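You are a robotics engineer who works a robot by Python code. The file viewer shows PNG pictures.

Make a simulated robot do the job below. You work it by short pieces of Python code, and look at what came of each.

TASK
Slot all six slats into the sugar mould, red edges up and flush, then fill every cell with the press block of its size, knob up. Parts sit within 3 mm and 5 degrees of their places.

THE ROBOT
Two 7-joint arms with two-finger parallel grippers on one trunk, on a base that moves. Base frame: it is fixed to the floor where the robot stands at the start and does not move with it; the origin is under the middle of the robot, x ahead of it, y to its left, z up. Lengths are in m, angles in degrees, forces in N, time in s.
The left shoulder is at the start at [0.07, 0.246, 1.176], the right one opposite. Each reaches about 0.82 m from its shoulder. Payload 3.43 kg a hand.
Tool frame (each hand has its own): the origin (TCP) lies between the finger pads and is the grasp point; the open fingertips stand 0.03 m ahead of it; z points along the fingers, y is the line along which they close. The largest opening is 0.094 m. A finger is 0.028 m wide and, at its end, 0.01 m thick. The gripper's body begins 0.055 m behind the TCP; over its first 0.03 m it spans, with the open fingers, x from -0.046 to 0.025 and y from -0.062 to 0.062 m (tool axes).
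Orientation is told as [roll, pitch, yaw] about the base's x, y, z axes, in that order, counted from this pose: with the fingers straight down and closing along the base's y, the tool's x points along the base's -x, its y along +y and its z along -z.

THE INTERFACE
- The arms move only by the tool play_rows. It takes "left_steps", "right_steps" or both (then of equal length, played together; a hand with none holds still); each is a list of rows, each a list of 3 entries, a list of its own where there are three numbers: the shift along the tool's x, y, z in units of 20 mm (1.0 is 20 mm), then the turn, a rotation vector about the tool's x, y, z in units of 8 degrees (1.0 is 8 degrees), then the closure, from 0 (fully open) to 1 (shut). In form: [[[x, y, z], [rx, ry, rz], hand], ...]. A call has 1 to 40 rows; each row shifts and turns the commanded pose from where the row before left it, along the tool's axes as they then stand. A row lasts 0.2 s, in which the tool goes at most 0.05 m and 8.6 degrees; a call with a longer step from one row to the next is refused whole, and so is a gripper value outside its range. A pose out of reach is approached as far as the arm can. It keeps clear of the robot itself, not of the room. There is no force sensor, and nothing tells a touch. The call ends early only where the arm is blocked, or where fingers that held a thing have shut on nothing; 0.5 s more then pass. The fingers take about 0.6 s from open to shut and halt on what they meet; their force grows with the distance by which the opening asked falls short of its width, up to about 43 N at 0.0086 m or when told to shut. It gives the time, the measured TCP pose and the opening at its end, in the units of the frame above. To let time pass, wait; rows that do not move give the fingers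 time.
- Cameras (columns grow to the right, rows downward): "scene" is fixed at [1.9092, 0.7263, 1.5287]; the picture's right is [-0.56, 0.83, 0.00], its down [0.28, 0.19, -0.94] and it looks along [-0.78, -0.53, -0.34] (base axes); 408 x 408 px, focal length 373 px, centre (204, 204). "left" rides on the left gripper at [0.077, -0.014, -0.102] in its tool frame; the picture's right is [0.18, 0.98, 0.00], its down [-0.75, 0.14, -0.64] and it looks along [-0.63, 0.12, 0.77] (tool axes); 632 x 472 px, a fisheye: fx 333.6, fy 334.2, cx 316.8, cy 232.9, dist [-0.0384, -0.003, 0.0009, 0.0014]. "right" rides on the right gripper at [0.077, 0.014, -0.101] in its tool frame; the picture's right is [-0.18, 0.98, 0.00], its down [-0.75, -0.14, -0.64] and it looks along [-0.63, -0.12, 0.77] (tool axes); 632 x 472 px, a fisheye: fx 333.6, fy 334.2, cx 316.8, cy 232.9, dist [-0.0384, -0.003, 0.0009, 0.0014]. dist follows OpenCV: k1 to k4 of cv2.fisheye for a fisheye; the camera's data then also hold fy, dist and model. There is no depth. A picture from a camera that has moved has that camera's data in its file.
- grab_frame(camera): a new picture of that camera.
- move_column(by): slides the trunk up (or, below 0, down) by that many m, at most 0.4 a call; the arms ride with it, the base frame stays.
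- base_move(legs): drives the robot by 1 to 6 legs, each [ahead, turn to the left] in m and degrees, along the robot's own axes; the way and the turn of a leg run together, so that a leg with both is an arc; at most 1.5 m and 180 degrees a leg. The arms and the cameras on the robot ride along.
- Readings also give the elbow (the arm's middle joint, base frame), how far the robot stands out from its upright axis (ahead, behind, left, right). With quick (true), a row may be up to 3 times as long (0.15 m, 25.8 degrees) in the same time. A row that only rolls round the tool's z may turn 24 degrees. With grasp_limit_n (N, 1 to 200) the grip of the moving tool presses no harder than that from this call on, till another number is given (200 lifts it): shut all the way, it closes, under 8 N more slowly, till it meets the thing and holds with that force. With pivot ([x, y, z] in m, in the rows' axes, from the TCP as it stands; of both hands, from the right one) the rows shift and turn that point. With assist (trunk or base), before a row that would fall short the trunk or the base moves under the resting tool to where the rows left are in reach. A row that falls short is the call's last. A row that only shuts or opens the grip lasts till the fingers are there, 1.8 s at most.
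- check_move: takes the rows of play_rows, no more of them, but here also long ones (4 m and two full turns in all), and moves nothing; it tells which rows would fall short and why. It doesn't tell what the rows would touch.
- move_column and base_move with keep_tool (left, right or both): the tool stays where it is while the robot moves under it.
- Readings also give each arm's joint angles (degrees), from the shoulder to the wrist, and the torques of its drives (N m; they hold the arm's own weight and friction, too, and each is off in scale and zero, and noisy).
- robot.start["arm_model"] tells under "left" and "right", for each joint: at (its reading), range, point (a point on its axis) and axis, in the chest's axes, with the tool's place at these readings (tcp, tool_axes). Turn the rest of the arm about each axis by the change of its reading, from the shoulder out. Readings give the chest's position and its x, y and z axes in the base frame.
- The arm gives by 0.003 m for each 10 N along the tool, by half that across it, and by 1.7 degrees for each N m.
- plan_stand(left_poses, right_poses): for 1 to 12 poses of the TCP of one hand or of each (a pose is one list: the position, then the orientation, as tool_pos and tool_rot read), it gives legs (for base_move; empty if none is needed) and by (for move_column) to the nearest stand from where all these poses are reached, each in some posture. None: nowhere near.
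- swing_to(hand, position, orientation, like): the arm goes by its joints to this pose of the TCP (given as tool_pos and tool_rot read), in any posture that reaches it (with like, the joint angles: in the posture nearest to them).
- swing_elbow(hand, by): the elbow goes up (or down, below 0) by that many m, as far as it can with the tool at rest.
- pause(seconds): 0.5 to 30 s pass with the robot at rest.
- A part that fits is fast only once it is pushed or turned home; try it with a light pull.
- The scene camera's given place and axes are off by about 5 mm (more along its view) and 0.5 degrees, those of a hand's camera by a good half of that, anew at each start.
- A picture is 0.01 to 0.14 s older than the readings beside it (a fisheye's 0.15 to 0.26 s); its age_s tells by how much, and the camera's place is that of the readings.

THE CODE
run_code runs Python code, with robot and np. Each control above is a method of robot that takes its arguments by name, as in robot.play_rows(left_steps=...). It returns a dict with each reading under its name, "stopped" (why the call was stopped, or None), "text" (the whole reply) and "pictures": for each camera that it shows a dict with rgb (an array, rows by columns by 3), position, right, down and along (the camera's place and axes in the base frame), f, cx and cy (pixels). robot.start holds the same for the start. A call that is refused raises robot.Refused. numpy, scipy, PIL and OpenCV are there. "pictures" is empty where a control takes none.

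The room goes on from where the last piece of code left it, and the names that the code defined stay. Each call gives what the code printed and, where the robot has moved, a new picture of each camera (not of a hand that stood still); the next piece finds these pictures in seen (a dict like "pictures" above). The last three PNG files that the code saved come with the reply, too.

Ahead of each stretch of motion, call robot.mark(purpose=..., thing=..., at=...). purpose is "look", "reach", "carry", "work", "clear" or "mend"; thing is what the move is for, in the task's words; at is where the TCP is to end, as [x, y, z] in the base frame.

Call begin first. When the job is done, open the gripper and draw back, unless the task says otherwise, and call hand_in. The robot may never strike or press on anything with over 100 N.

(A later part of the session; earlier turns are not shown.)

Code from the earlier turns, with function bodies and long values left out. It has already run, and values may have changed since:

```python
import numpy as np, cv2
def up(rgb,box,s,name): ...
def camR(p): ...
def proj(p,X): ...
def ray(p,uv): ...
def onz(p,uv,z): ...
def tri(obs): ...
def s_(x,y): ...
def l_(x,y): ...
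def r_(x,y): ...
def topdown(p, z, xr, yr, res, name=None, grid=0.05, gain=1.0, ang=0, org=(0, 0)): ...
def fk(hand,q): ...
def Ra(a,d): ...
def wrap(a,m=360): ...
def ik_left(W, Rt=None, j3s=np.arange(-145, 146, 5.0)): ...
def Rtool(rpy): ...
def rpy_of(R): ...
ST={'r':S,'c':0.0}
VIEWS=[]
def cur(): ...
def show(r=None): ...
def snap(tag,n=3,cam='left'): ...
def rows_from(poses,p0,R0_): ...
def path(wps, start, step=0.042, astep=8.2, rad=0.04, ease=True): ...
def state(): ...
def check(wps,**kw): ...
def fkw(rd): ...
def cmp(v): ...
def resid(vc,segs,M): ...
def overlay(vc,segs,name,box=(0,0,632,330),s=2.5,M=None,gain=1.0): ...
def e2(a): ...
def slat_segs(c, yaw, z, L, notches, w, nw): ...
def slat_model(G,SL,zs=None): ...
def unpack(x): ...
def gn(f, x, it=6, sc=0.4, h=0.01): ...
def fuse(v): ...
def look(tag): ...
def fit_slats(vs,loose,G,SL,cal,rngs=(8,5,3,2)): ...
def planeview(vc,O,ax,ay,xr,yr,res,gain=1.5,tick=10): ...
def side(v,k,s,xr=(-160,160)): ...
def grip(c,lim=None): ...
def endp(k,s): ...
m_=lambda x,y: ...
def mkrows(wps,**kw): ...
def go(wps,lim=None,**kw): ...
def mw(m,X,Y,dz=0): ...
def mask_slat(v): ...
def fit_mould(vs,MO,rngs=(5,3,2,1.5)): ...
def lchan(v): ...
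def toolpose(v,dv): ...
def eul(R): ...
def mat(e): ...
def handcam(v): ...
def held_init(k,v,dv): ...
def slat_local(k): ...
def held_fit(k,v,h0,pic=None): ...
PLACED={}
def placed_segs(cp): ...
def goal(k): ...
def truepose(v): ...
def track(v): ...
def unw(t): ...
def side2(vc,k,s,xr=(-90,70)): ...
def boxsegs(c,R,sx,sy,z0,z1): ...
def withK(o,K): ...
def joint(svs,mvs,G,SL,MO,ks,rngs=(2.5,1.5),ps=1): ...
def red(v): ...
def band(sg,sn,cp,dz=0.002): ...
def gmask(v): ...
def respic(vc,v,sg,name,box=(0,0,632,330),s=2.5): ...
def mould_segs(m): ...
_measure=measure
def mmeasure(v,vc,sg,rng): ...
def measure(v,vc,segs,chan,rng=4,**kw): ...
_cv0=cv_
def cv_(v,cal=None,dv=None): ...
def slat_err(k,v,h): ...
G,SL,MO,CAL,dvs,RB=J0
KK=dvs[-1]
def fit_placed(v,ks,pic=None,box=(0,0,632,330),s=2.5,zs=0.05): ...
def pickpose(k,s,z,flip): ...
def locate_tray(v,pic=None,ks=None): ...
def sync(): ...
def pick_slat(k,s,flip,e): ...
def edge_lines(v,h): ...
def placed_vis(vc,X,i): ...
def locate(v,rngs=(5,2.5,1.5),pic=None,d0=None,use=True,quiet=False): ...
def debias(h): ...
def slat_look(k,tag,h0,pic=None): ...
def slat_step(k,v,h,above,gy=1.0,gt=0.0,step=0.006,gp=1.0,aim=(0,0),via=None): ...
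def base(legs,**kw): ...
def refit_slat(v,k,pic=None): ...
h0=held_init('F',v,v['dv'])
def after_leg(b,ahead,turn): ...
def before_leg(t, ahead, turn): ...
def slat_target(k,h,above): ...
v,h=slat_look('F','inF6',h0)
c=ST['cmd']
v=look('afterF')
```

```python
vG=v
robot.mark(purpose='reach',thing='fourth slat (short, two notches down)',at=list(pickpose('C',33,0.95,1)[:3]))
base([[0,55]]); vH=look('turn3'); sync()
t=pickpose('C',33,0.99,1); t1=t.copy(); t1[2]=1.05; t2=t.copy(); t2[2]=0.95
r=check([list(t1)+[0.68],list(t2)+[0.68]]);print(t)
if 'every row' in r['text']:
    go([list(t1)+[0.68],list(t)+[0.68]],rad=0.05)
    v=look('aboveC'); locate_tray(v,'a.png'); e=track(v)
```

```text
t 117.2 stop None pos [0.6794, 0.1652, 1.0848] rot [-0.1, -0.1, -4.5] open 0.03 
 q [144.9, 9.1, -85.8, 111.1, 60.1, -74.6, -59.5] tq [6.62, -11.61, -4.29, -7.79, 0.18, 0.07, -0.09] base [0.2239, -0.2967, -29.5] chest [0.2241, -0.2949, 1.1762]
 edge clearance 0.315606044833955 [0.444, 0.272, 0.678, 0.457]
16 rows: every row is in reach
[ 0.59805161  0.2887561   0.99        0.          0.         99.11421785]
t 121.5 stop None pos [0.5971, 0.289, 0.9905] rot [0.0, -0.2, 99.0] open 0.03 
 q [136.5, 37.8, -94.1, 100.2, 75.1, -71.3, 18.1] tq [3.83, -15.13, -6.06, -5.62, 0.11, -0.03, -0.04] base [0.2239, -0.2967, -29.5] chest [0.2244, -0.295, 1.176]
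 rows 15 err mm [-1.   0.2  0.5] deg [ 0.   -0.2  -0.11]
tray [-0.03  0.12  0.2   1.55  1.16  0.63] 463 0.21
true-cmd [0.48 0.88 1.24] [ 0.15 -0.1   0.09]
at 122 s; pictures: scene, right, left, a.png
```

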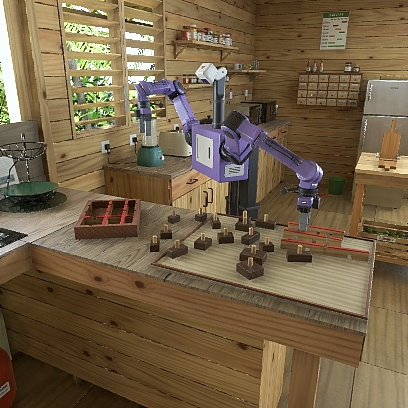

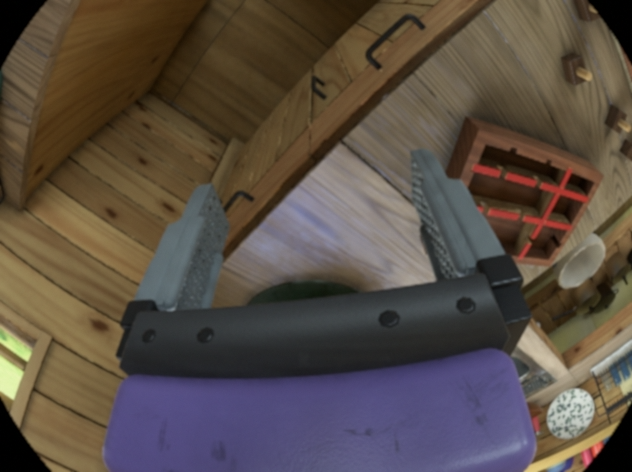

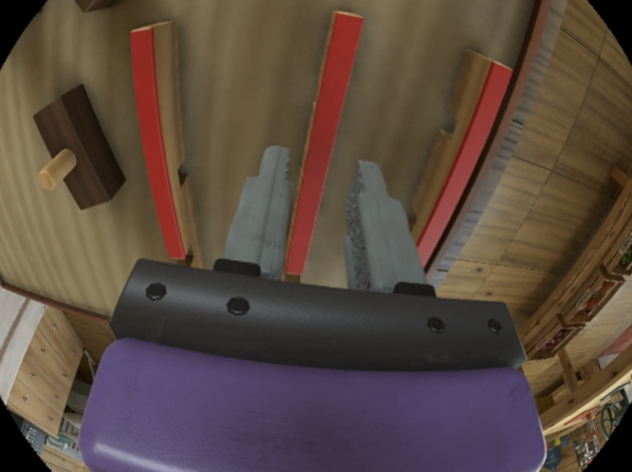

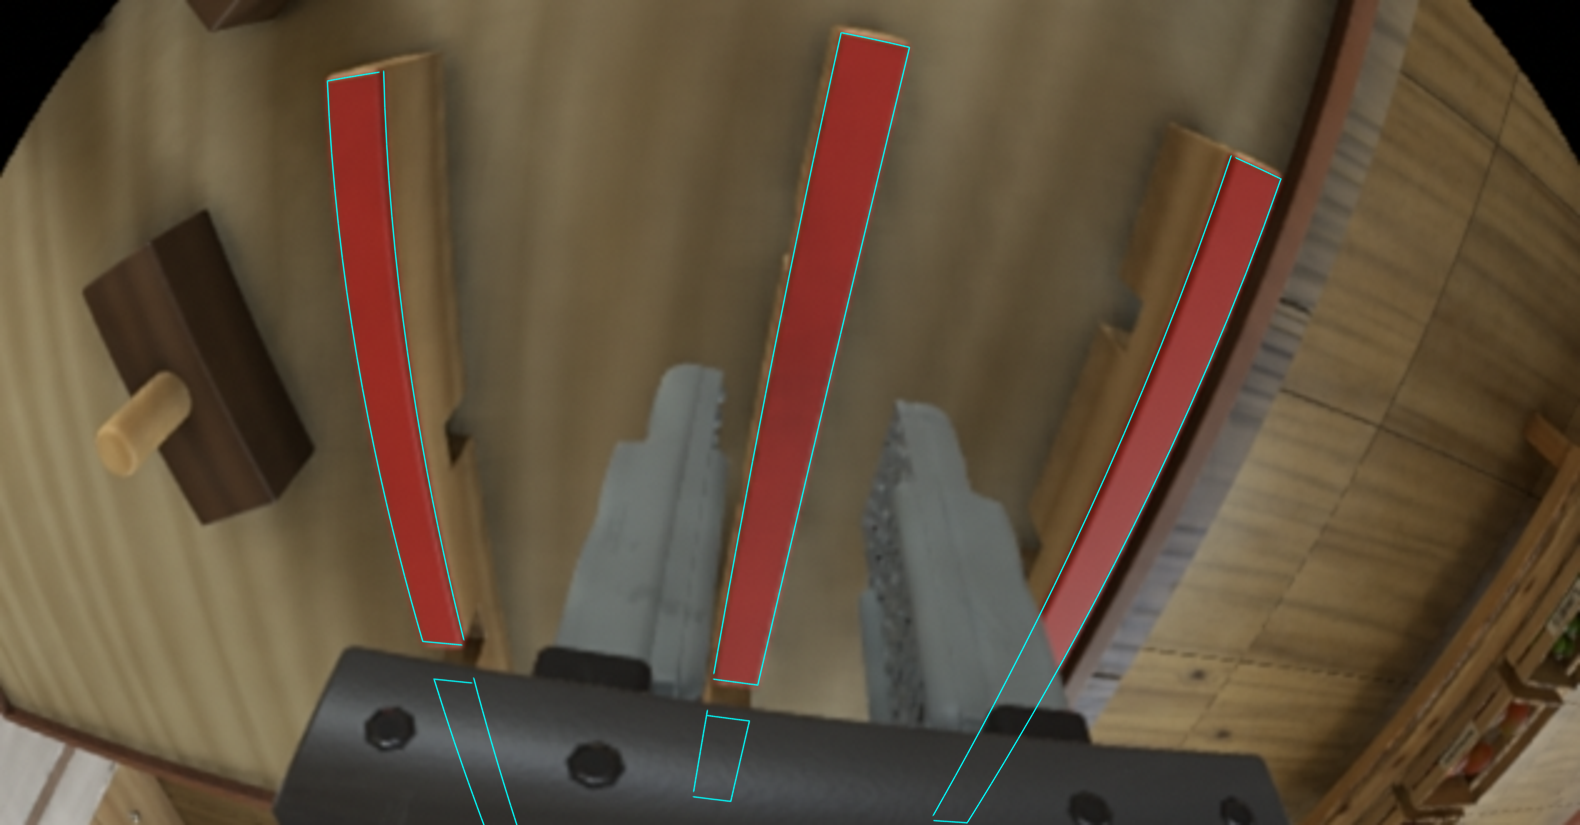

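```python
pick_slat('C',33,1,e)
v=look('gripC'); mask_slat(v); locate_tray(v); h0=held_init('C',v,v['dv']); print(h0.round(2)); h=held_fit('C',v,h0,'a.png'); HS=[h]; print(edge_lines(v,h))
robot.mark(purpose='carry',thing='fourth slat into the sugar mould',at=list(slat_target('C',h,-34)[:3]))
c=ST['cmd']; t=unw(slat_target('C',h,60)); t[3:5]=0; t1=t.copy(); t1[2]=1.065; t2=t.copy(); t2[2]=0.96
w=[[c[0],c[1],1.06,0,0,c[5],1],list(t)+[1]]
r=check(w+[list(t2)+[1]],rad=0.025)
if 'every row' in r['text']:
    go(w,rad=0.025); v,h=slat_look('C','overC',h0,'b.png')
```

```text
t 123.4 stop None pos [0.5968, 0.2883, 0.9492] rot [0.0, -0.2, 98.9] open 0.03 
 q [135.4, 41.7, -89.5, 100.0, 75.4, -65.1, 14.9] tq [3.08, -15.34, -5.44, -4.71, 0.16, 0.2, -0.12] base [0.2239, -0.2967, -29.5] chest [0.2243, -0.2951, 1.176]
 rows 4 err mm [-1.6  0.3 -0.1] deg [ 0.   -0.2  -0.21]
t 123.9 stop None pos [0.5971, 0.2883, 0.949] rot [-0.1, -0.2, 98.9] open 0.0108 
 q [135.4, 41.7, -89.4, 100.0, 75.4, -65.0, 14.9] tq [2.84, -14.8, -5.62, -5.19, 0.17, 0.12, -0.12] base [0.2239, -0.2967, -29.5] chest [0.2244, -0.295, 1.176]
tray [-0.04 -0.03 -0.01  1.31  0.81  0.8 ] 307 0.21
[  33.16   -0.05   -8.99    0.03   -0.11 -179.96]
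held C [  33.57    0.82   -8.99    0.     -0.11 -180.26   -0.09] 164 0.06
[ 1.24 -0.25  1.18 -0.23]
25 rows: every row is in reach
t 130.2 stop None pos [0.7947, -0.5111, 1.0513] rot [0.0, 0.1, -48.1] open 0.0108 
 q [132.9, -12.1, 10.7, 64.9, 22.7, -79.1, 19.7] tq [16.79, 4.63, 0.58, -9.96, 0.21, 0.05, -0.06] base [0.2239, -0.2967, -29.5] chest [0.2235, -0.2961, 1.1744]
 rows 23 err mm [-2.  -2.1 -0.3] deg [ 0.    0.1  -0.08]
held C [  33.55    0.88   -8.98   -0.     -0.11 -180.21   -0.25] 155 0.09
locate [ 0.08 -0.19  0.06 -0.37 -0.78 -0.64] 751 486 0.2
bottom mid (along,across,above rim) [-0.65  2.98 58.72] ends across 2.52 3.44 ends z 58.4 59.1 rpy [-0.14 -0.18  0.24]
true-cmd [-1.88 -2.75 -1.17] [0.14 0.07 0.04]
at 131 s; pictures: scene, left, a.png, b.png
```

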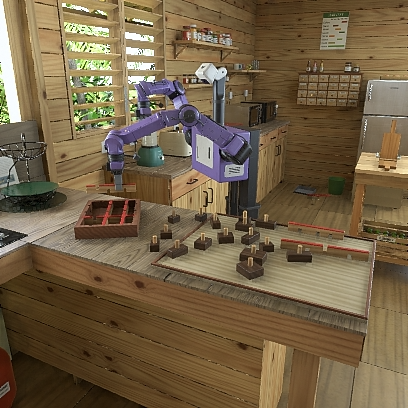

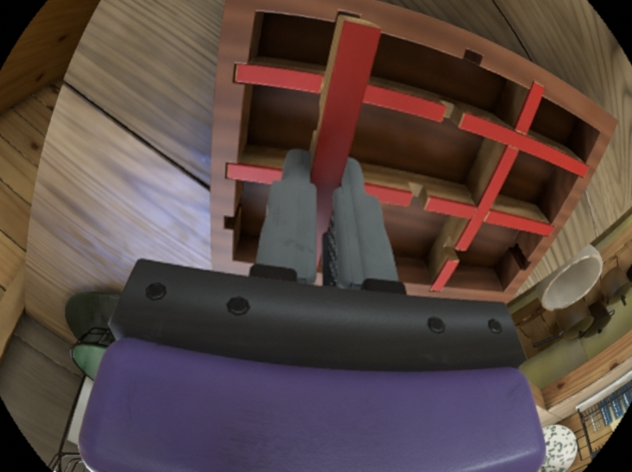

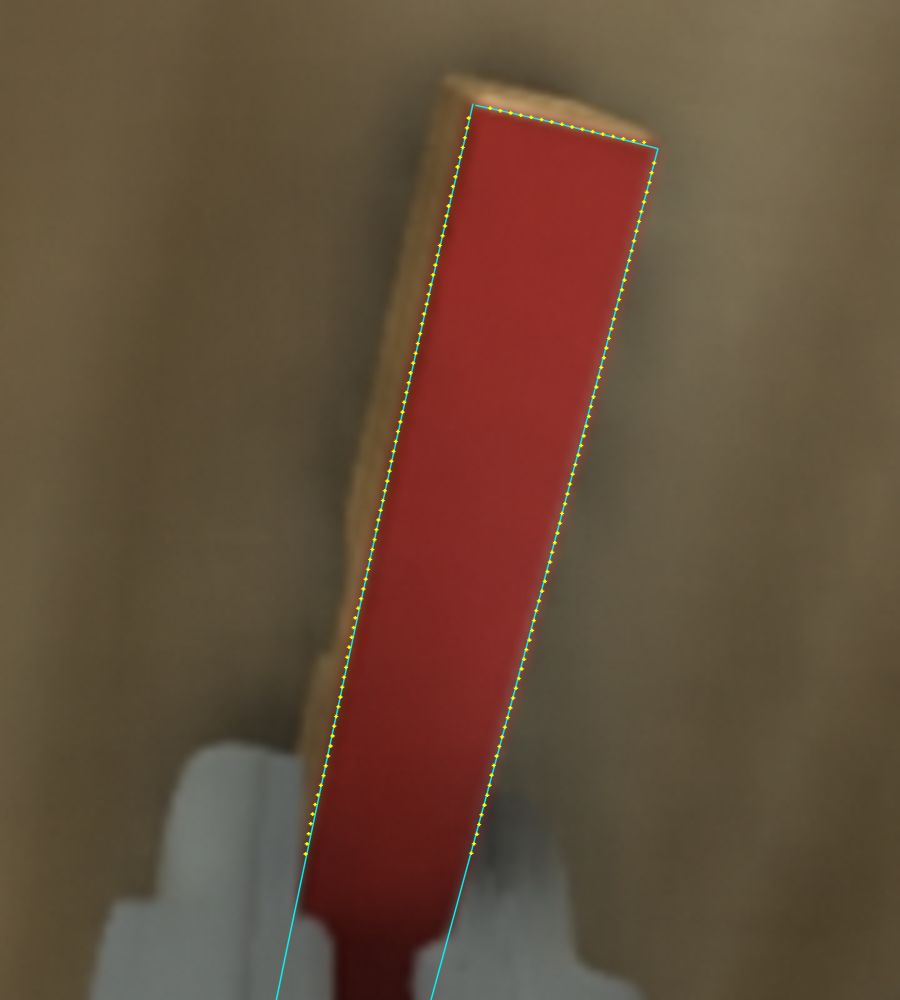

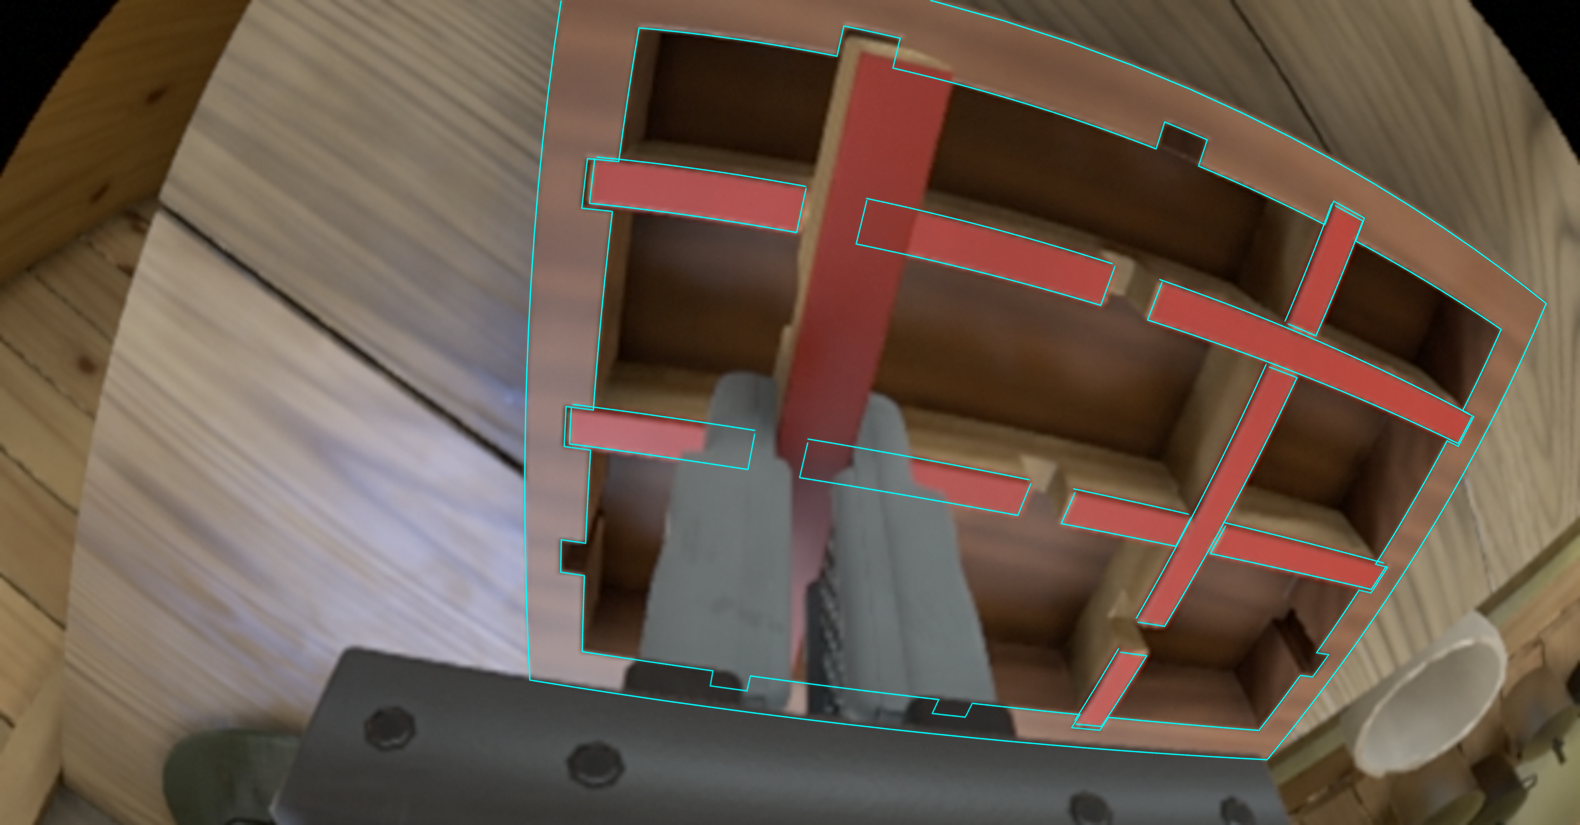

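```python
import time
TAG={a['tag']:a for a in VIEWS}
BD=2.0
def band(sg,sn,cp,dz=None):
    dz=BD if dz is None else dz
    sg=sg.copy(); sn=np.array(sn); lng=(np.arange(len(sg))%4)<2
    face=((cp-sg[:,0])*(-sn)).sum(1)>0; sg[lng&face,:,2]-=dz*1e-3; return sg
def slat_segs(c,yaw,z,L,notches,w,nw):
    ex,ey=e2(yaw); b=[-L/2]+[x for n in sorted(notches) for x in (n-nw/2,n+nw/2)]+[L/2]; s=[]; h=w/2
    for a0,a1 in zip(b[::2],b[1::2]): s+=[((a0,h),(a1,h)),((a0,-h),(a1,-h)),((a0,-h),(a0,h)),((a1,-h),(a1,h))]
    s=np.array(s); return list((np.array([c[0],c[1],z])+s[...,:1]*ex+s[...,1:]*ey)*1e-3),[-ey,ey,ex,-ex]*(len(s)//4)
def joint2(items,ks):
    P={}; sig={}
    def add(n,v,s,m=None): P[n]=float(v); sig[n]=(float(v) if m is None else m,s)
    for k in G: add('G'+k,G[k],10)
    for k in ['x','y','yaw','z','OX','OY','IX','IY','gd','gw']: add('M'+k,MO[k],10)
    for k in SL:
        for i in range(3): add('S%s%d'%(k,i),SL[k][i],10)
    for k in PLACED:
        for i in range(3): add('P%s%d'%(k,i),PLACED[k][i]-goal(k)[i],.6,0)
    add('Pz',0,1); add('RB',RB,1); add('BD',BD,1)
    for i in range(6): add('C%d'%i,CAL[i],[.3,2.5][i//3],0); add('K%d'%i,KK[i],ks[i],0)
    names=list(P); n=len(names); x=np.array([P[k] for k in names]); m0=np.array([sig[k][0] for k in names]); s0=np.array([sig[k][1] for k in names])
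    D=np.array([a[0].get('dv',np.zeros(6)) for a in items]); sv=np.array([.08,.08,.1,.8,.8,.7])
    def U(x):
        p=dict(zip(names,x)); g={k:p['G'+k] for k in G}; m=dict(MO,**{k[1:]:p[k] for k in names if k[0]=='M'}); m.update({k:g[k] for k in ['XB','XA','XC','YF','YD','YE']})
        sl={k:np.array([p['S%s%d'%(k,i)] for i in range(3)]) for k in SL}
        pl={k:np.r_[np.array((m['X'+k],0,90) if k in 'ABC' else (0,m['Y'+k],0))+[p['P%s%d'%(k,i)] for i in range(3)],p['Pz']] for k in PLACED}
        SG={('T',k):slat_model(g,{k:sl[k]}) for k in sl}
        for k,q in pl.items(): SG['M',k]=slat_model(g,{k:np.r_[mw(m,q[0],q[1])[:2]*1e3,m['yaw']+q[2]]},m['z']+q[3])
        return dict(g=g,m=m,sl=sl,pl=pl,SG=SG,ms=mould_segs(m),cal=np.array([p['C%d'%i] for i in range(6)]),K=np.array([p['K%d'%i] for i in range(6)]),RB=p['RB'],BD=p['BD'])
    def rs(u,it):
        if not it[2]: return None,None
        sn=sum([u['SG'][it[1],k][1] for k in it[2]],[]); return band(np.concatenate([u['SG'][it[1],k][0] for k in it[2]]),sn,it[0]['position'],u['BD']),sn
    def res(u,it,d,M):
        vc=withK(_cv0(it[0],u['cal'],d),u['K']); return np.r_[resid(vc,u['ms'],M[0]),(resid(vc,rs(u,it)[0],M[1])+u['RB']) if it[2] else []]
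    for rnd in range(4):
        u=U(x); us=[U(x+0.01*np.eye(n)[k]) for k in range(n)]; N=n+6*len(items); Hm=np.zeros((N,N)); b=np.zeros(N); med=[]
        for j,it in enumerate(items):
            v=it[0]; vc=withK(_cv0(v,u['cal'],D[j]),u['K']); s_,sn=rs(u,it)
            M=(mmeasure(v,vc,u['ms'],1.7) if it[1]=='M' else [],_measure(v,vc,s_,red(v),2.5,sign=sn,thr=8,margin=1.5,spacing=3) if it[2] else [])
            r=res(u,it,D[j],M); w=1/np.sqrt(1+(r/0.3)**2)/0.6; med.append(round(float(np.median(abs(r))),2))
            J=np.array([(res(q,it,D[j],M)-r)*100 for q in us]+[(res(u,it,D[j]+0.01*np.eye(6)[k],M)-r)*100 for k in range(6)]).T*w[:,None]
            ix=np.r_[np.arange(n),n+6*j+np.arange(6)]; Hm[np.ix_(ix,ix)]+=J.T@J; b[ix]+=J.T@(r*w)
        pw=1/np.r_[s0,np.tile(sv,len(items))]**2; Hm+=np.diag(pw); b+=pw*np.r_[x-m0,D.ravel()]; dx=-np.linalg.solve(Hm,b); x=x+dx[:n]; D=D+dx[n:].reshape(-1,6)
    sd=np.sqrt(np.diag(np.linalg.inv(Hm))); print({k:(round(float(a),2),round(float(s),2)) for k,a,s in zip(names,x,sd) if k[0]!='S'})
    for it,d,m in zip(items,D,med): print(it[0]['tag'],d.round(2),m)
    return U(x),D
items=[(TAG[t],k,s) for t,k,s in [('start','T','ABCDE'),('toD2c','T','ABCDEF'),('aboveD','T','ABCDE'),('gripD','T','ABCE'),('aboveB','T','ABCE'),('back1','T','CEF'),('aboveF','T','F'),('turn3','T','CE'),('aboveC','T','ACE'),('gripC','T','AE'),('drive1','M',''),('overM1','M',''),('overM2','M',''),('hoverD2','M',''),('afterD','M','D'),('hoverB2','M','D'),('afterB','M','DB'),('hoverF1','M','DB'),('hoverF3','M','DB'),('afterF','M','DBF'),('overC','M','DBF')]]
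t0=time.time(); u,Dv=joint2(items,[3,3,3,3,5,5]); print(time.time()-t0)
```

```text
{'GLL': (300.77, 0.51), 'GLS': (216.72, 0.37), 'GXB': (54.02, 0.11), 'GXA': (-5.91, 0.06), 'GXC': (-89.88, 0.16), 'GYF': (60.15, 0.12), 'GYD': (-11.74, 0.11), 'GYE': (-59.86, 0.11), 'Gw': (12.06, 0.04), 'Gnw': (15.07, 0.05), 'Gz': (940.75, 2.38), 'Mx': (886.74, 0.29), 'My': (-473.56, 0.29), 'Myaw': (41.74, 0.11), 'Mz': (948.37, 2.39), 'MOX': (163.73, 0.27), 'MOY': (121.7, 0.2), 'MIX': (143.86, 0.24), 'MIY': (102.09, 0.17), 'Mgd': (8.01, 0.03), 'Mgw': (13.37, 0.06), 'PD0': (0.38, 0.06), 'PD1': (0.05, 0.13), 'PD2': (0.05, 0.02), 'PB0': (0.48, 0.07), 'PB1': (0.82, 0.1), 'PB2': (0.04, 0.04), 'PF0': (0.61, 0.1), 'PF1': (0.34, 0.09), 'PF2': (-0.11, 0.02), 'Pz': (0.28, 0.1), 'RB': (-0.0, 0.03), 'BD': (2.96, 0.05), 'C0': (-0.02, 0.07), 'K0': (0.13, 0.59), 'C1': (-0.44, 0.08), 'K1': (-0.46, 0.27), 'C2': (0.05, 0.08), 'K2': (2.4, 0.26), 'C3': (-0.43, 0.26), 'K3': (-0.75, 0.31), 'C4': (-0.84, 1.56), 'K4': (-2.48, 1.45), 'C5': (-0.82, 1.83), 'K5': (1.4, 0.68)}
start [-0.01 -0.01  0.04 -0.59 -0.32  0.01] 0.12
toD2c [-0.   -0.07 -0.08 -0.36 -0.1  -0.23] 0.12
aboveD [ 0.02 -0.   -0.05  0.26  0.24  0.11] 0.11
gripD [ 0.08  0.06  0.01 -0.15  0.63  0.31] 0.13
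aboveB [ 0.05 -0.06  0.01  0.02  0.16  0.19] 0.11
back1 [-0.04 -0.03 -0.04  0.58 -0.78 -0.94] 0.09
aboveF [ 0.01  0.02 -0.01 -0.4   0.1  -0.55] 0.06
turn3 [ 0.01 -0.    0.02 -0.35 -0.33  0.26] 0.06
aboveC [0.04 0.04 0.1  0.26 0.33 0.41] 0.08
gripC [-0.    0.    0.    0.75  0.06  0.43] 0.11
drive1 [-0.05 -0.02  0.05 -0.1   0.18  0.81] 0.12
overM1 [-0.04 -0.04 -0.    0.18  0.72  0.34] 0.15
overM2 [-0.07  0.04 -0.05 -0.72  0.31  0.29] 0.12
hoverD2 [-0.16 -0.1  -0.06 -0.04  0.13  0.44] 0.17
afterD [-0.03 -0.02 -0.04  0.57 -0.42  0.42] 0.11
hoverB2 [-0.01  0.03  0.    0.45 -0.09 -0.24] 0.12
afterB [-0.05 -0.09 -0.03 -0.81  0.61  0.43] 0.13
hoverF1 [ 0.04 -0.07  0.03  0.42 -0.27 -0.54] 0.22
hoverF3 [ 0.02 -0.05  0.04 -0.24 -0.5  -0.62] 0.22
afterF [-0.05 -0.08  0.07  0.31 -0.53 -1.35] 0.13
overC [ 0.04 -0.03  0.03 -0.01 -0.14  0.03] 0.14
3.436056613922119
at 131 s; pictures: none, as the robot has not moved
```

```python
import io,contextlib
def quiet(f,*a,**k):
    with contextlib.redirect_stdout(io.StringIO()): return f(*a,**k)
def adopt(u,items,Dv):
    global G,MO,SL,CAL,KK,RB,BD
    G,MO,SL,CAL,KK,RB,BD=u['g'],u['m'],u['sl'],u['cal'],u['K'],u['RB'],u['BD']; PLACED.update(u['pl'])
    for it,d in zip(items,Dv): it[0]['dv']=d
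adopt(u,items,Dv); PL=dict(PLACED)
for k,tags,pl in (('D',['hoverD3','hoverD4','inD1','inD2','inD3'],''),('B',['inB1','inB2','inB3'],'D'),('F',['hoverF3','inF1','inF3','inF4','inF5','inF6'],'DB')):
    PLACED.clear(); PLACED.update({a:PL[a] for a in pl}); gv=TAG['grip'+k]; hh=held_init(k,gv,gv['dv']); hm=np.mean([quiet(held_fit,k,TAG[t],hh) for t in ['grip'+k]*2+tags],0); print(k,hh.round(2),hm.round(2))
    for t in tags: locate(TAG[t],quiet=True); print(t,end=' '); slat_err(k,TAG[t],hm)
PLACED.clear(); PLACED.update(PL)
```

```text
D [-25.05   0.65  -9.74   0.19   0.22   0.13] [-24.9    0.43  -9.76  -0.     0.22   0.04]
hoverD3 bottom mid (along,across,above rim) [-0.62 -0.7   0.27] ends across -1.36 -0.04 ends z 2.5 -2.0 rpy [-0.44  0.87  0.25]
hoverD4 bottom mid (along,across,above rim) [-0.22  0.38 -0.66] ends across 0.9 -0.15 ends z 1.5 -2.8 rpy [-0.42  0.82 -0.2 ]
inD1 bottom mid (along,across,above rim) [-0.05  0.28 -2.17] ends across 0.7 -0.14 ends z -0.0 -4.3 rpy [-0.42  0.81 -0.16]
inD2 bottom mid (along,across,above rim) [-0.17  0.59 -7.37] ends across 1.02 0.16 ends z -6.6 -8.1 rpy [-0.5   0.29 -0.16]
inD3 bottom mid (along,across,above rim) [  0.22   0.34 -32.57] ends across 1.02 -0.33 ends z -32.0 -33.1 rpy [-0.56  0.21 -0.26]
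B [  23.14   -1.27   -9.45   -0.     -0.08 -179.97] [  23.47    0.47   -9.44   -0.     -0.08 -180.12]
inB1 bottom mid (along,across,above rim) [-0.09 -0.85 -2.01] ends across -0.71 -1.0 ends z -2.0 -2.1 rpy [-0.01  0.03 -0.08]
inB2 bottom mid (along,across,above rim) [-0.34 -0.87 -7.59] ends across -0.74 -1.0 ends z -7.5 -7.7 rpy [-0.02  0.04 -0.07]
inB3 bottom mid (along,across,above rim) [  0.55  -0.03 -21.22] ends across 0.13 -0.19 ends z -21.0 -21.4 rpy [-0.09  0.09 -0.09]
F [ -32.3    -0.3    -9.46    0.19    0.1  -179.82] [ -31.13    0.56   -9.45   -0.      0.1  -180.02]
hoverF3 bottom mid (along,across,above rim) [0.57 0.46 1.97] ends across 1.0 -0.09 ends z 2.1 1.8 rpy [ 0.01  0.06 -0.21]
inF1 bottom mid (along,across,above rim) [ 0.42  0.02 -0.95] ends across 0.37 -0.33 ends z -2.3 0.4 rpy [-0.02 -0.53 -0.13]
inF3 bottom mid (along,across,above rim) [ 0.32 -0.2  -1.45] ends across 0.39 -0.78 ends z -2.9 -0.0 rpy [ 0.06 -0.55 -0.22]
inF4 bottom mid (along,across,above rim) [ 0.03 -0.58 -5.48] ends across -0.27 -0.89 ends z -5.7 -5.3 rpy [ 0.17 -0.08 -0.12]
inF5 bottom mid (along,across,above rim) [  0.36  -0.53 -13.53] ends across -0.14 -0.92 ends z -13.9 -13.2 rpy [ 0.19 -0.14 -0.15]
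inF6 bottom mid (along,across,above rim) [  0.37   0.48 -18.9 ] ends across 0.62 0.33 ends z -19.1 -18.7 rpy [ 0.07 -0.06 -0.06]
at 131 s; pictures: none, as the robot has not moved
```

```python
def debias(h):
    h=h.copy(); h[5]+=0.07; h[1]+=np.radians(0.07)*h[0]-0.2; return h
gv=TAG['gripC']; h0=held_init('C',gv,gv['dv']); HS=[held_fit('C',a,h0) for a in (gv,v)]; h=debias(np.mean(HS,0)); locate(v); slat_err('C',v,h)
AIM=(0.05,-0.1)
slat_step('C',v,h,18,gt=0.8,step=0.015,aim=AIM,via=42); v,h=slat_look('C','hoverC1',h0)
slat_step('C',v,h,7,gt=0.5,aim=AIM,gp=0.6,step=0.004); v,h=slat_look('C','hoverC2',h0)
```

```text
held C [  34.02    0.43   -8.82    0.     -0.15 -180.13    0.07] 165 0.06
held C [  34.      0.48   -8.82   -0.     -0.15 -180.08   -0.09] 155 0.09
locate [ 0.04 -0.03  0.03 -0.01 -0.14  0.02] 750 486 0.13
bottom mid (along,across,above rim) [-0.71  3.27 59.68] ends across 2.86 3.68 ends z 59.1 60.2 rpy [ 0.   -0.3   0.22]
t 131.9 stop None pos [0.7964, -0.5068, 1.0094] rot [-0.1, -0.3, -48.0] open 0.0108 
 q [129.7, -12.4, 9.6, 67.2, 20.4, -71.9, 16.7] tq [17.75, 4.14, 1.2, -9.11, 0.14, 0.12, -0.15] base [0.2239, -0.2967, -29.5] chest [0.2243, -0.2952, 1.1762]
 rows 4 err mm [-2.3 -0.9 -0.3] deg [-0.1  -0.06  0.24]
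held C [  33.99    0.45   -8.81   -0.     -0.15 -180.1    -0.09] 154 0.09
locate [ 0.03 -0.    0.04 -0.35 -0.7  -0.5 ] 729 502 0.16
bottom mid (along,across,above rim) [ 0.67  0.1  17.99] ends across -0.38 0.59 ends z 18.3 17.7 rpy [0.08 0.15 0.26]
true-cmd [-2.56 -1.84 -0.75] [-0.09 -0.06  0.26]
t 133.7 stop None pos [0.7978, -0.507, 0.998] rot [-0.1, -0.3, -48.5] open 0.0108 
 q [128.6, -12.4, 9.4, 67.4, 19.8, -70.5, 15.7] tq [17.62, 4.29, 0.92, -9.58, 0.18, -0.01, -0.02] base [0.2239, -0.2967, -29.5] chest [0.2242, -0.2951, 1.1762]
 rows 4 err mm [-1.3 -0.9 -0.8] deg [-0.14 -0.14 -0.01]
held C [  33.99    0.46   -8.82   -0.     -0.15 -180.1    -0.1 ] 154 0.09
locate [ 0.03  0.02  0.02 -0.59  0.46 -0.68] 720 514 0.18
bottom mid (along,across,above rim) [ 0.57 -0.58  7.26] ends across -0.12 -1.04 ends z 7.5 7.0 rpy [ 0.11  0.12 -0.24]
true-cmd [-2.15 -1.09 -0.56] [-0.16 -0.11  0.02]
at 134 s; pictures: scene, left
```

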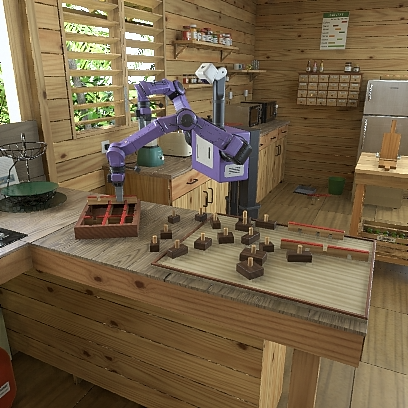

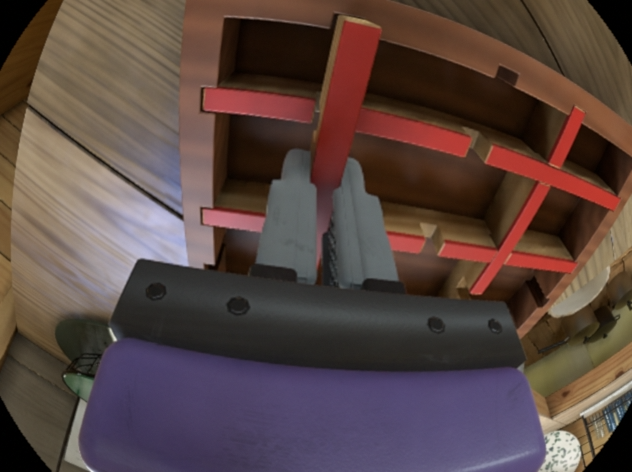

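```python
slat_step('C',v,h,2,aim=AIM,gp=0.65,gy=0.6,step=0.002); v,h=slat_look('C','hoverC3',h0)
up(v['rgb'],(310,0,400,50),12,'a.png')
```

```text
t 135.3 stop None pos [0.7981, -0.5071, 0.9924] rot [-0.1, -0.3, -48.5] open 0.0108 
 q [127.9, -12.5, 9.3, 66.8, 19.7, -70.2, 15.6] tq [17.17, 4.16, 0.83, -9.53, 0.14, 0.14, -0.07] base [0.2239, -0.2967, -29.5] chest [0.2242, -0.2952, 1.1762]
 rows 4 err mm [-0.9 -0.5 -1.2] deg [-0.14 -0.14 -0.15]
held C [  33.99    0.43   -8.82   -0.     -0.15 -180.13   -0.12] 155 0.07
locate [ 0.    0.05  0.04  0.11 -0.81  0.66] 707 516 0.19
bottom mid (along,across,above rim) [-0.69 -0.48  2.23] ends across -0.01 -0.95 ends z 2.4 2.0 rpy [ 0.11  0.12 -0.25]
true-cmd [-1.3  -1.58 -0.4 ] [-0.15 -0.11 -0.12]
at 136 s; pictures: scene, left, a.png
```

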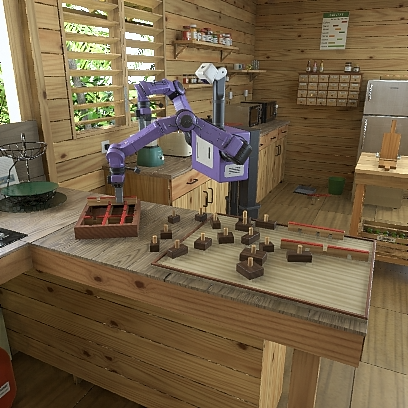

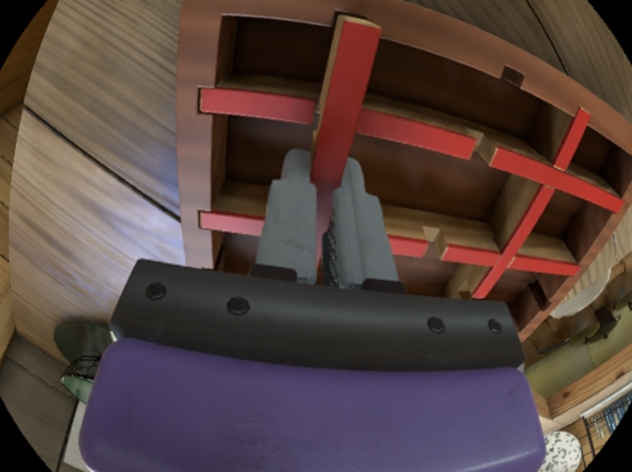

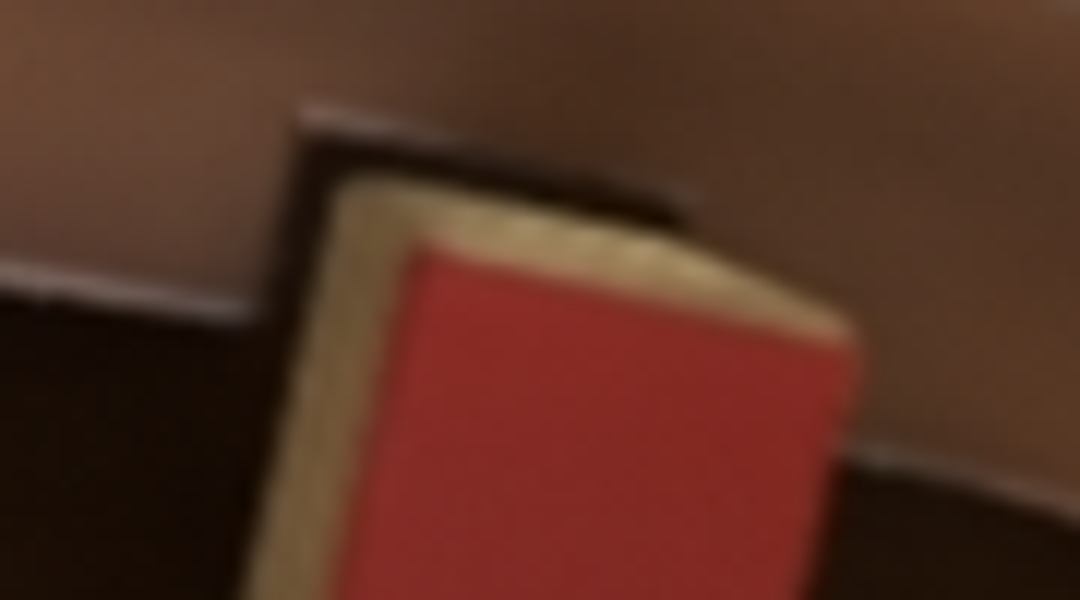

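```python
slat_step('C',v,h,-2.0,aim=AIM,gp=0.6,gy=0.6,step=0.0012,via=1.2); v,h=slat_look('C','inC1',h0)
up(v['rgb'],(310,0,400,50),12,'a.png')
```

```text
t 137.1 stop None pos [0.7976, -0.5067, 0.9894] rot [-0.1, -0.4, -48.5] open 0.0108 
 q [127.8, -12.6, 9.3, 67.5, 19.5, -69.3, 15.4] tq [17.08, 4.13, 0.89, -9.52, 0.15, 0.14, -0.06] base [0.2239, -0.2967, -29.5] chest [0.2242, -0.2953, 1.1762]
 rows 5 err mm [-0.9 -0.2 -0.1] deg [-0.14 -0.24 -0.3 ]
held C [  33.99    0.46   -8.82   -0.     -0.15 -180.1    -0.11] 155 0.08
locate [-0.02  0.05  0.03 -0.57 -0.39  0.19] 704 516 0.2
bottom mid (along,across,above rim) [ 0.83 -0.05 -1.72] ends across 0.33 -0.43 ends z -1.4 -2.0 rpy [ 0.13  0.17 -0.2 ]
true-cmd [-2.13 -0.84 -0.21] [-0.17 -0.16 -0.23]
at 138 s; pictures: scene, left, a.png
```

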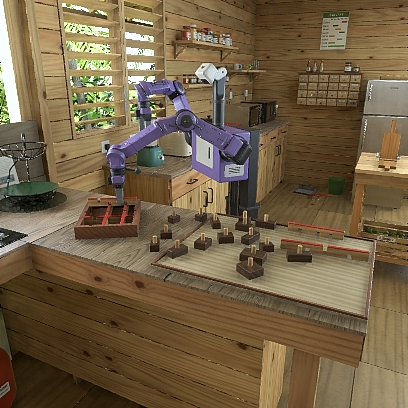

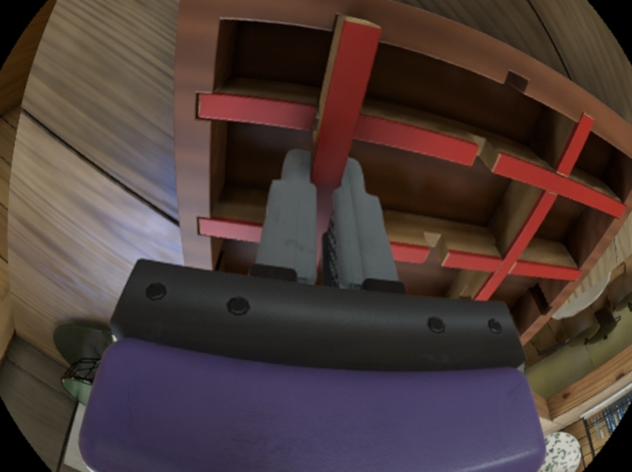

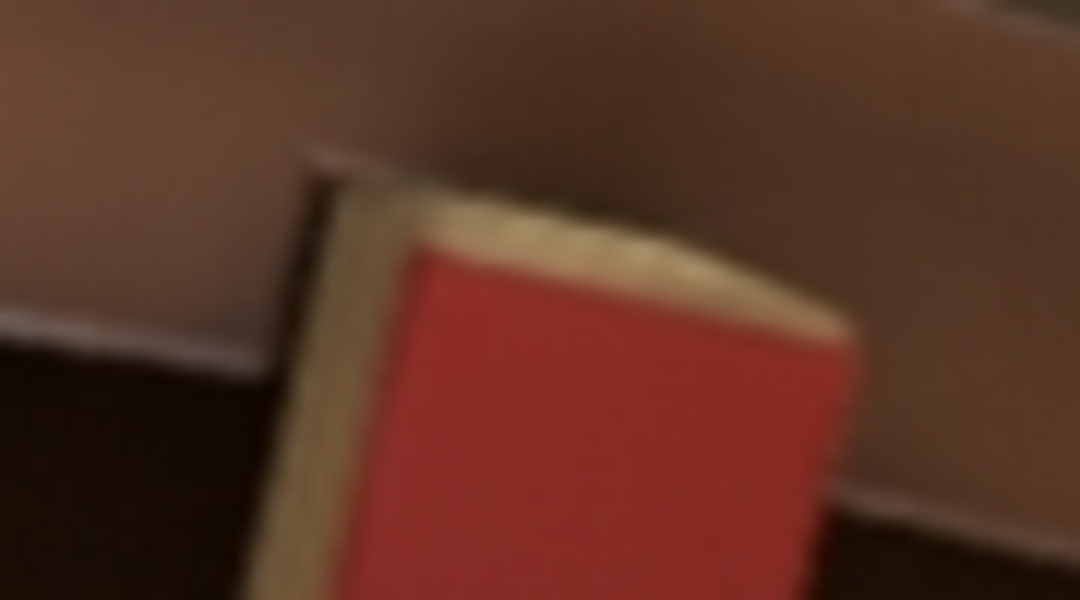

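```python
AIM=(0.3,-0.35)
slat_step('C',v,h,-6,aim=AIM,gp=0.3,gy=0,step=0.002); v,h=slat_look('C','inC2',h0)
if max(a[2] for a in quiet(slat_err,'C',v,h)[0])<-4:
    slat_step('C',v,h,-14,aim=AIM,gp=0.4,gy=0,step=0.003); v,h=slat_look('C','inC3',h0)
```

```text
t 138.8 stop None pos [0.7974, -0.5066, 0.9852] rot [-0.1, -0.3, -48.5] open 0.0108 
 q [127.3, -12.7, 9.2, 67.3, 19.3, -68.9, 15.2] tq [17.19, 4.05, 0.94, -9.92, 0.15, 0.1, -0.11] base [0.2239, -0.2967, -29.5] chest [0.2242, -0.2952, 1.1762]
 rows 4 err mm [-1.2 -0.  -0.1] deg [-0.14 -0.14 -0.3 ]
held C [  33.99    0.4    -8.82   -0.     -0.15 -180.14   -0.1 ] 155 0.08
locate [-0.02  0.06  0.04 -0.24 -0.22 -0.04] 699 517 0.19
bottom mid (along,across,above rim) [ 0.45 -0.02 -5.78] ends across 0.42 -0.46 ends z -5.6 -6.0 rpy [ 0.12  0.11 -0.23]
true-cmd [-2.   -1.07 -0.05] [-0.16 -0.1  -0.25]
t 140.4 stop None pos [0.7981, -0.5073, 0.9779] rot [-0.1, -0.4, -48.5] open 0.0108 
 q [126.5, -12.8, 9.0, 67.4, 19.0, -67.9, 14.9] tq [16.95, 3.33, 0.7, -9.61, 0.11, 0.08, -0.15] base [0.2239, -0.2967, -29.5] chest [0.2242, -0.2952, 1.1762]
 rows 4 err mm [-0.6 -0.7  0.8] deg [-0.14 -0.24 -0.3 ]
held C [  33.98    0.42   -8.82   -0.     -0.15 -180.14   -0.08] 157 0.08
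locate [ 0.    0.07 -0.   -0.98 -0.08 -0.18] 693 518 0.21
bottom mid (along,across,above rim) [  0.59  -0.02 -13.62] ends across 0.45 -0.49 ends z -13.4 -13.9 rpy [ 0.11  0.13 -0.25]
true-cmd [-2.19 -0.97  0.25] [-0.16 -0.12 -0.26]
at 141 s; pictures: scene, left
```

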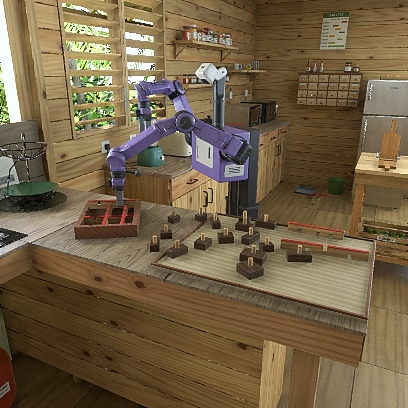

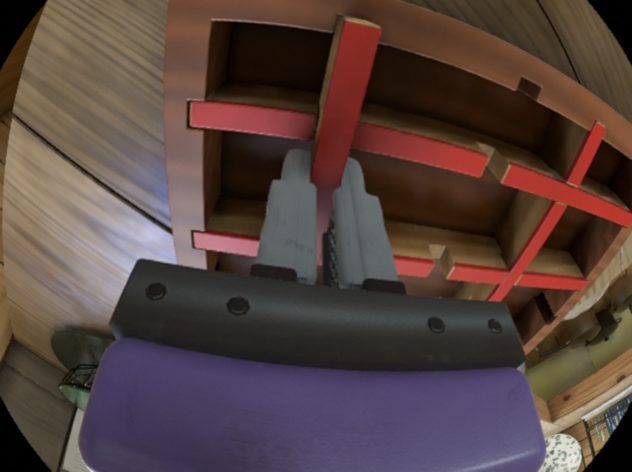

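```python
slat_step('C',v,h,-19.5,aim=AIM,gp=0.5,gy=0,step=0.002,via=-15.3); v,h=slat_look('C','inC4',h0); show()
```

```text
t 142.0 stop None pos [0.7969, -0.508, 0.9715] rot [-0.1, -0.3, -48.5] open 0.0108 
 q [125.8, -12.9, 8.9, 67.1, 18.8, -67.3, 14.7] tq [17.22, 3.64, 0.63, -9.11, 0.11, 0.11, -0.11] base [0.2239, -0.2967, -29.5] chest [0.2242, -0.2952, 1.1762]
 rows 4 err mm [-2.  -1.4  0.2] deg [-0.14 -0.14 -0.3 ]
held C [  33.96    0.44   -8.82   -0.     -0.15 -180.14   -0.05] 158 0.1
locate [ 0.01  0.07  0.01  0.1   0.23 -0.38] 691 519 0.2
bottom mid (along,across,above rim) [  0.24   0.04 -19.62] ends across 0.51 -0.44 ends z -19.4 -19.8 rpy [ 0.12  0.11 -0.25]
true-cmd [-2.15 -1.22  0.07] [-0.16 -0.1  -0.26]
t 142.5 stop None pos [0.7968, -0.508, 0.9715] rot [-0.1, -0.3, -48.5] open 0.0108 
 q [125.8, -12.9, 8.9, 67.1, 18.8, -67.3, 14.7] tq [17.73, 4.27, 0.99, -9.16, 0.18, 0.09, -0.1] base [0.2239, -0.2967, -29.5] chest [0.2242, -0.2952, 1.1762]
at 142 s; pictures: scene, left
```

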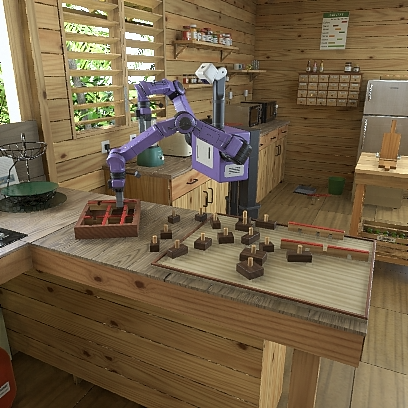

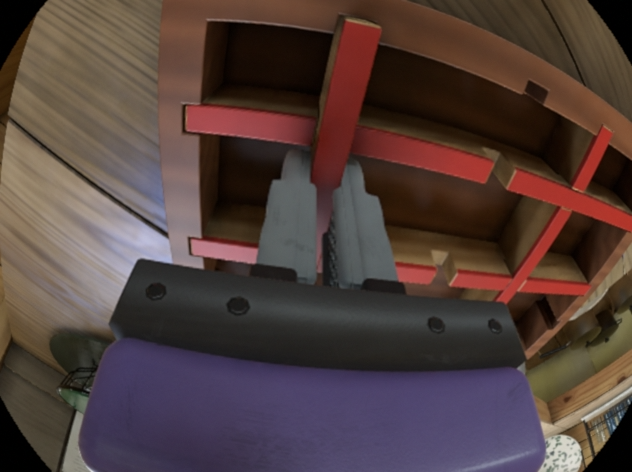

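```python
slat_step('C',v,h,-33.3,aim=AIM,gp=0.0,gy=0,step=0.005)
robot.mark(purpose='clear',thing='fourth slat',at=[0.82,-0.45,1.07])
grip(0.68); c=ST['cmd']
go([[c[0],c[1],1.015,0,0,c[5],0.68],[0.82,-0.46,1.07,0,0,-50,0.68]],rad=0.02)
PLACED['C']=np.r_[goal('C'),0.28]
v=look('afterC'); locate(v,use=False); fit_placed(v,list(PLACED),'a.png')
robot.mark(purpose='reach',thing='fifth slat (long, two notches down)',at=list(pickpose('E',24,0.95,0)[:3]))
t=pickpose('E',24,0.992,0); t1=t.copy(); t1[2]=1.06; t2=t.copy(); t2[2]=0.95
r=check([list(t1)+[0.68],list(t2)+[0.68]]);print(t)
```

```text
t 143.7 stop None pos [0.7977, -0.5072, 0.9583] rot [-0.2, 0.0, -48.3] open 0.0108 
 q [124.0, -13.1, 8.5, 66.6, 18.4, -66.1, 14.5] tq [17.03, 4.75, -0.46, -9.74, -0.14, 0.0, -0.1] base [0.2239, -0.2967, -29.5] chest [0.2239, -0.2953, 1.1762]
 rows 4 err mm [-1.2 -0.6  0.6] deg [-0.24  0.16 -0.1 ]
t 144.2 stop None pos [0.7982, -0.5069, 0.9581] rot [-0.2, 0.0, -48.3] open 0.0298 
 q [124.0, -13.1, 8.4, 66.5, 18.4, -66.1, 14.6] tq [16.96, 3.28, 0.8, -8.79, 0.12, 0.13, -0.07] base [0.2239, -0.2967, -29.5] chest [0.2243, -0.295, 1.1762]
t 145.8 stop None pos [0.818, -0.4611, 1.0691] rot [0.0, 0.0, -50.2] open 0.0298 
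 q [137.4, -5.9, 9.2, 70.7, 20.1, -78.2, 12.9] tq [17.08, 3.67, 1.14, -9.43, 0.21, -0.03, -0.03] base [0.2239, -0.2967, -29.5] chest [0.2241, -0.2953, 1.1762]
 rows 5 err mm [-2.  -1.1 -0.9] deg [ 0.   0.  -0.2]
locate [-0.02 -0.02 -0.05  0.1   0.72  0.55] 625 0 0.1
D off (X,Y,yaw,z) [0.39 0.07 0.06 0.28]
B off (X,Y,yaw,z) [ 0.47  0.81 -0.19  0.27]
F off (X,Y,yaw,z) [ 0.7   0.32 -0.04  0.27]
C off (X,Y,yaw,z) [ 0.13  0.11 -0.21  0.28]
836 0.15
24 rows: every row is in reach
[  0.67049264   0.36643218   0.992        0.           0.         -74.951041  ]
at 146 s; pictures: scene, left, a.png
```

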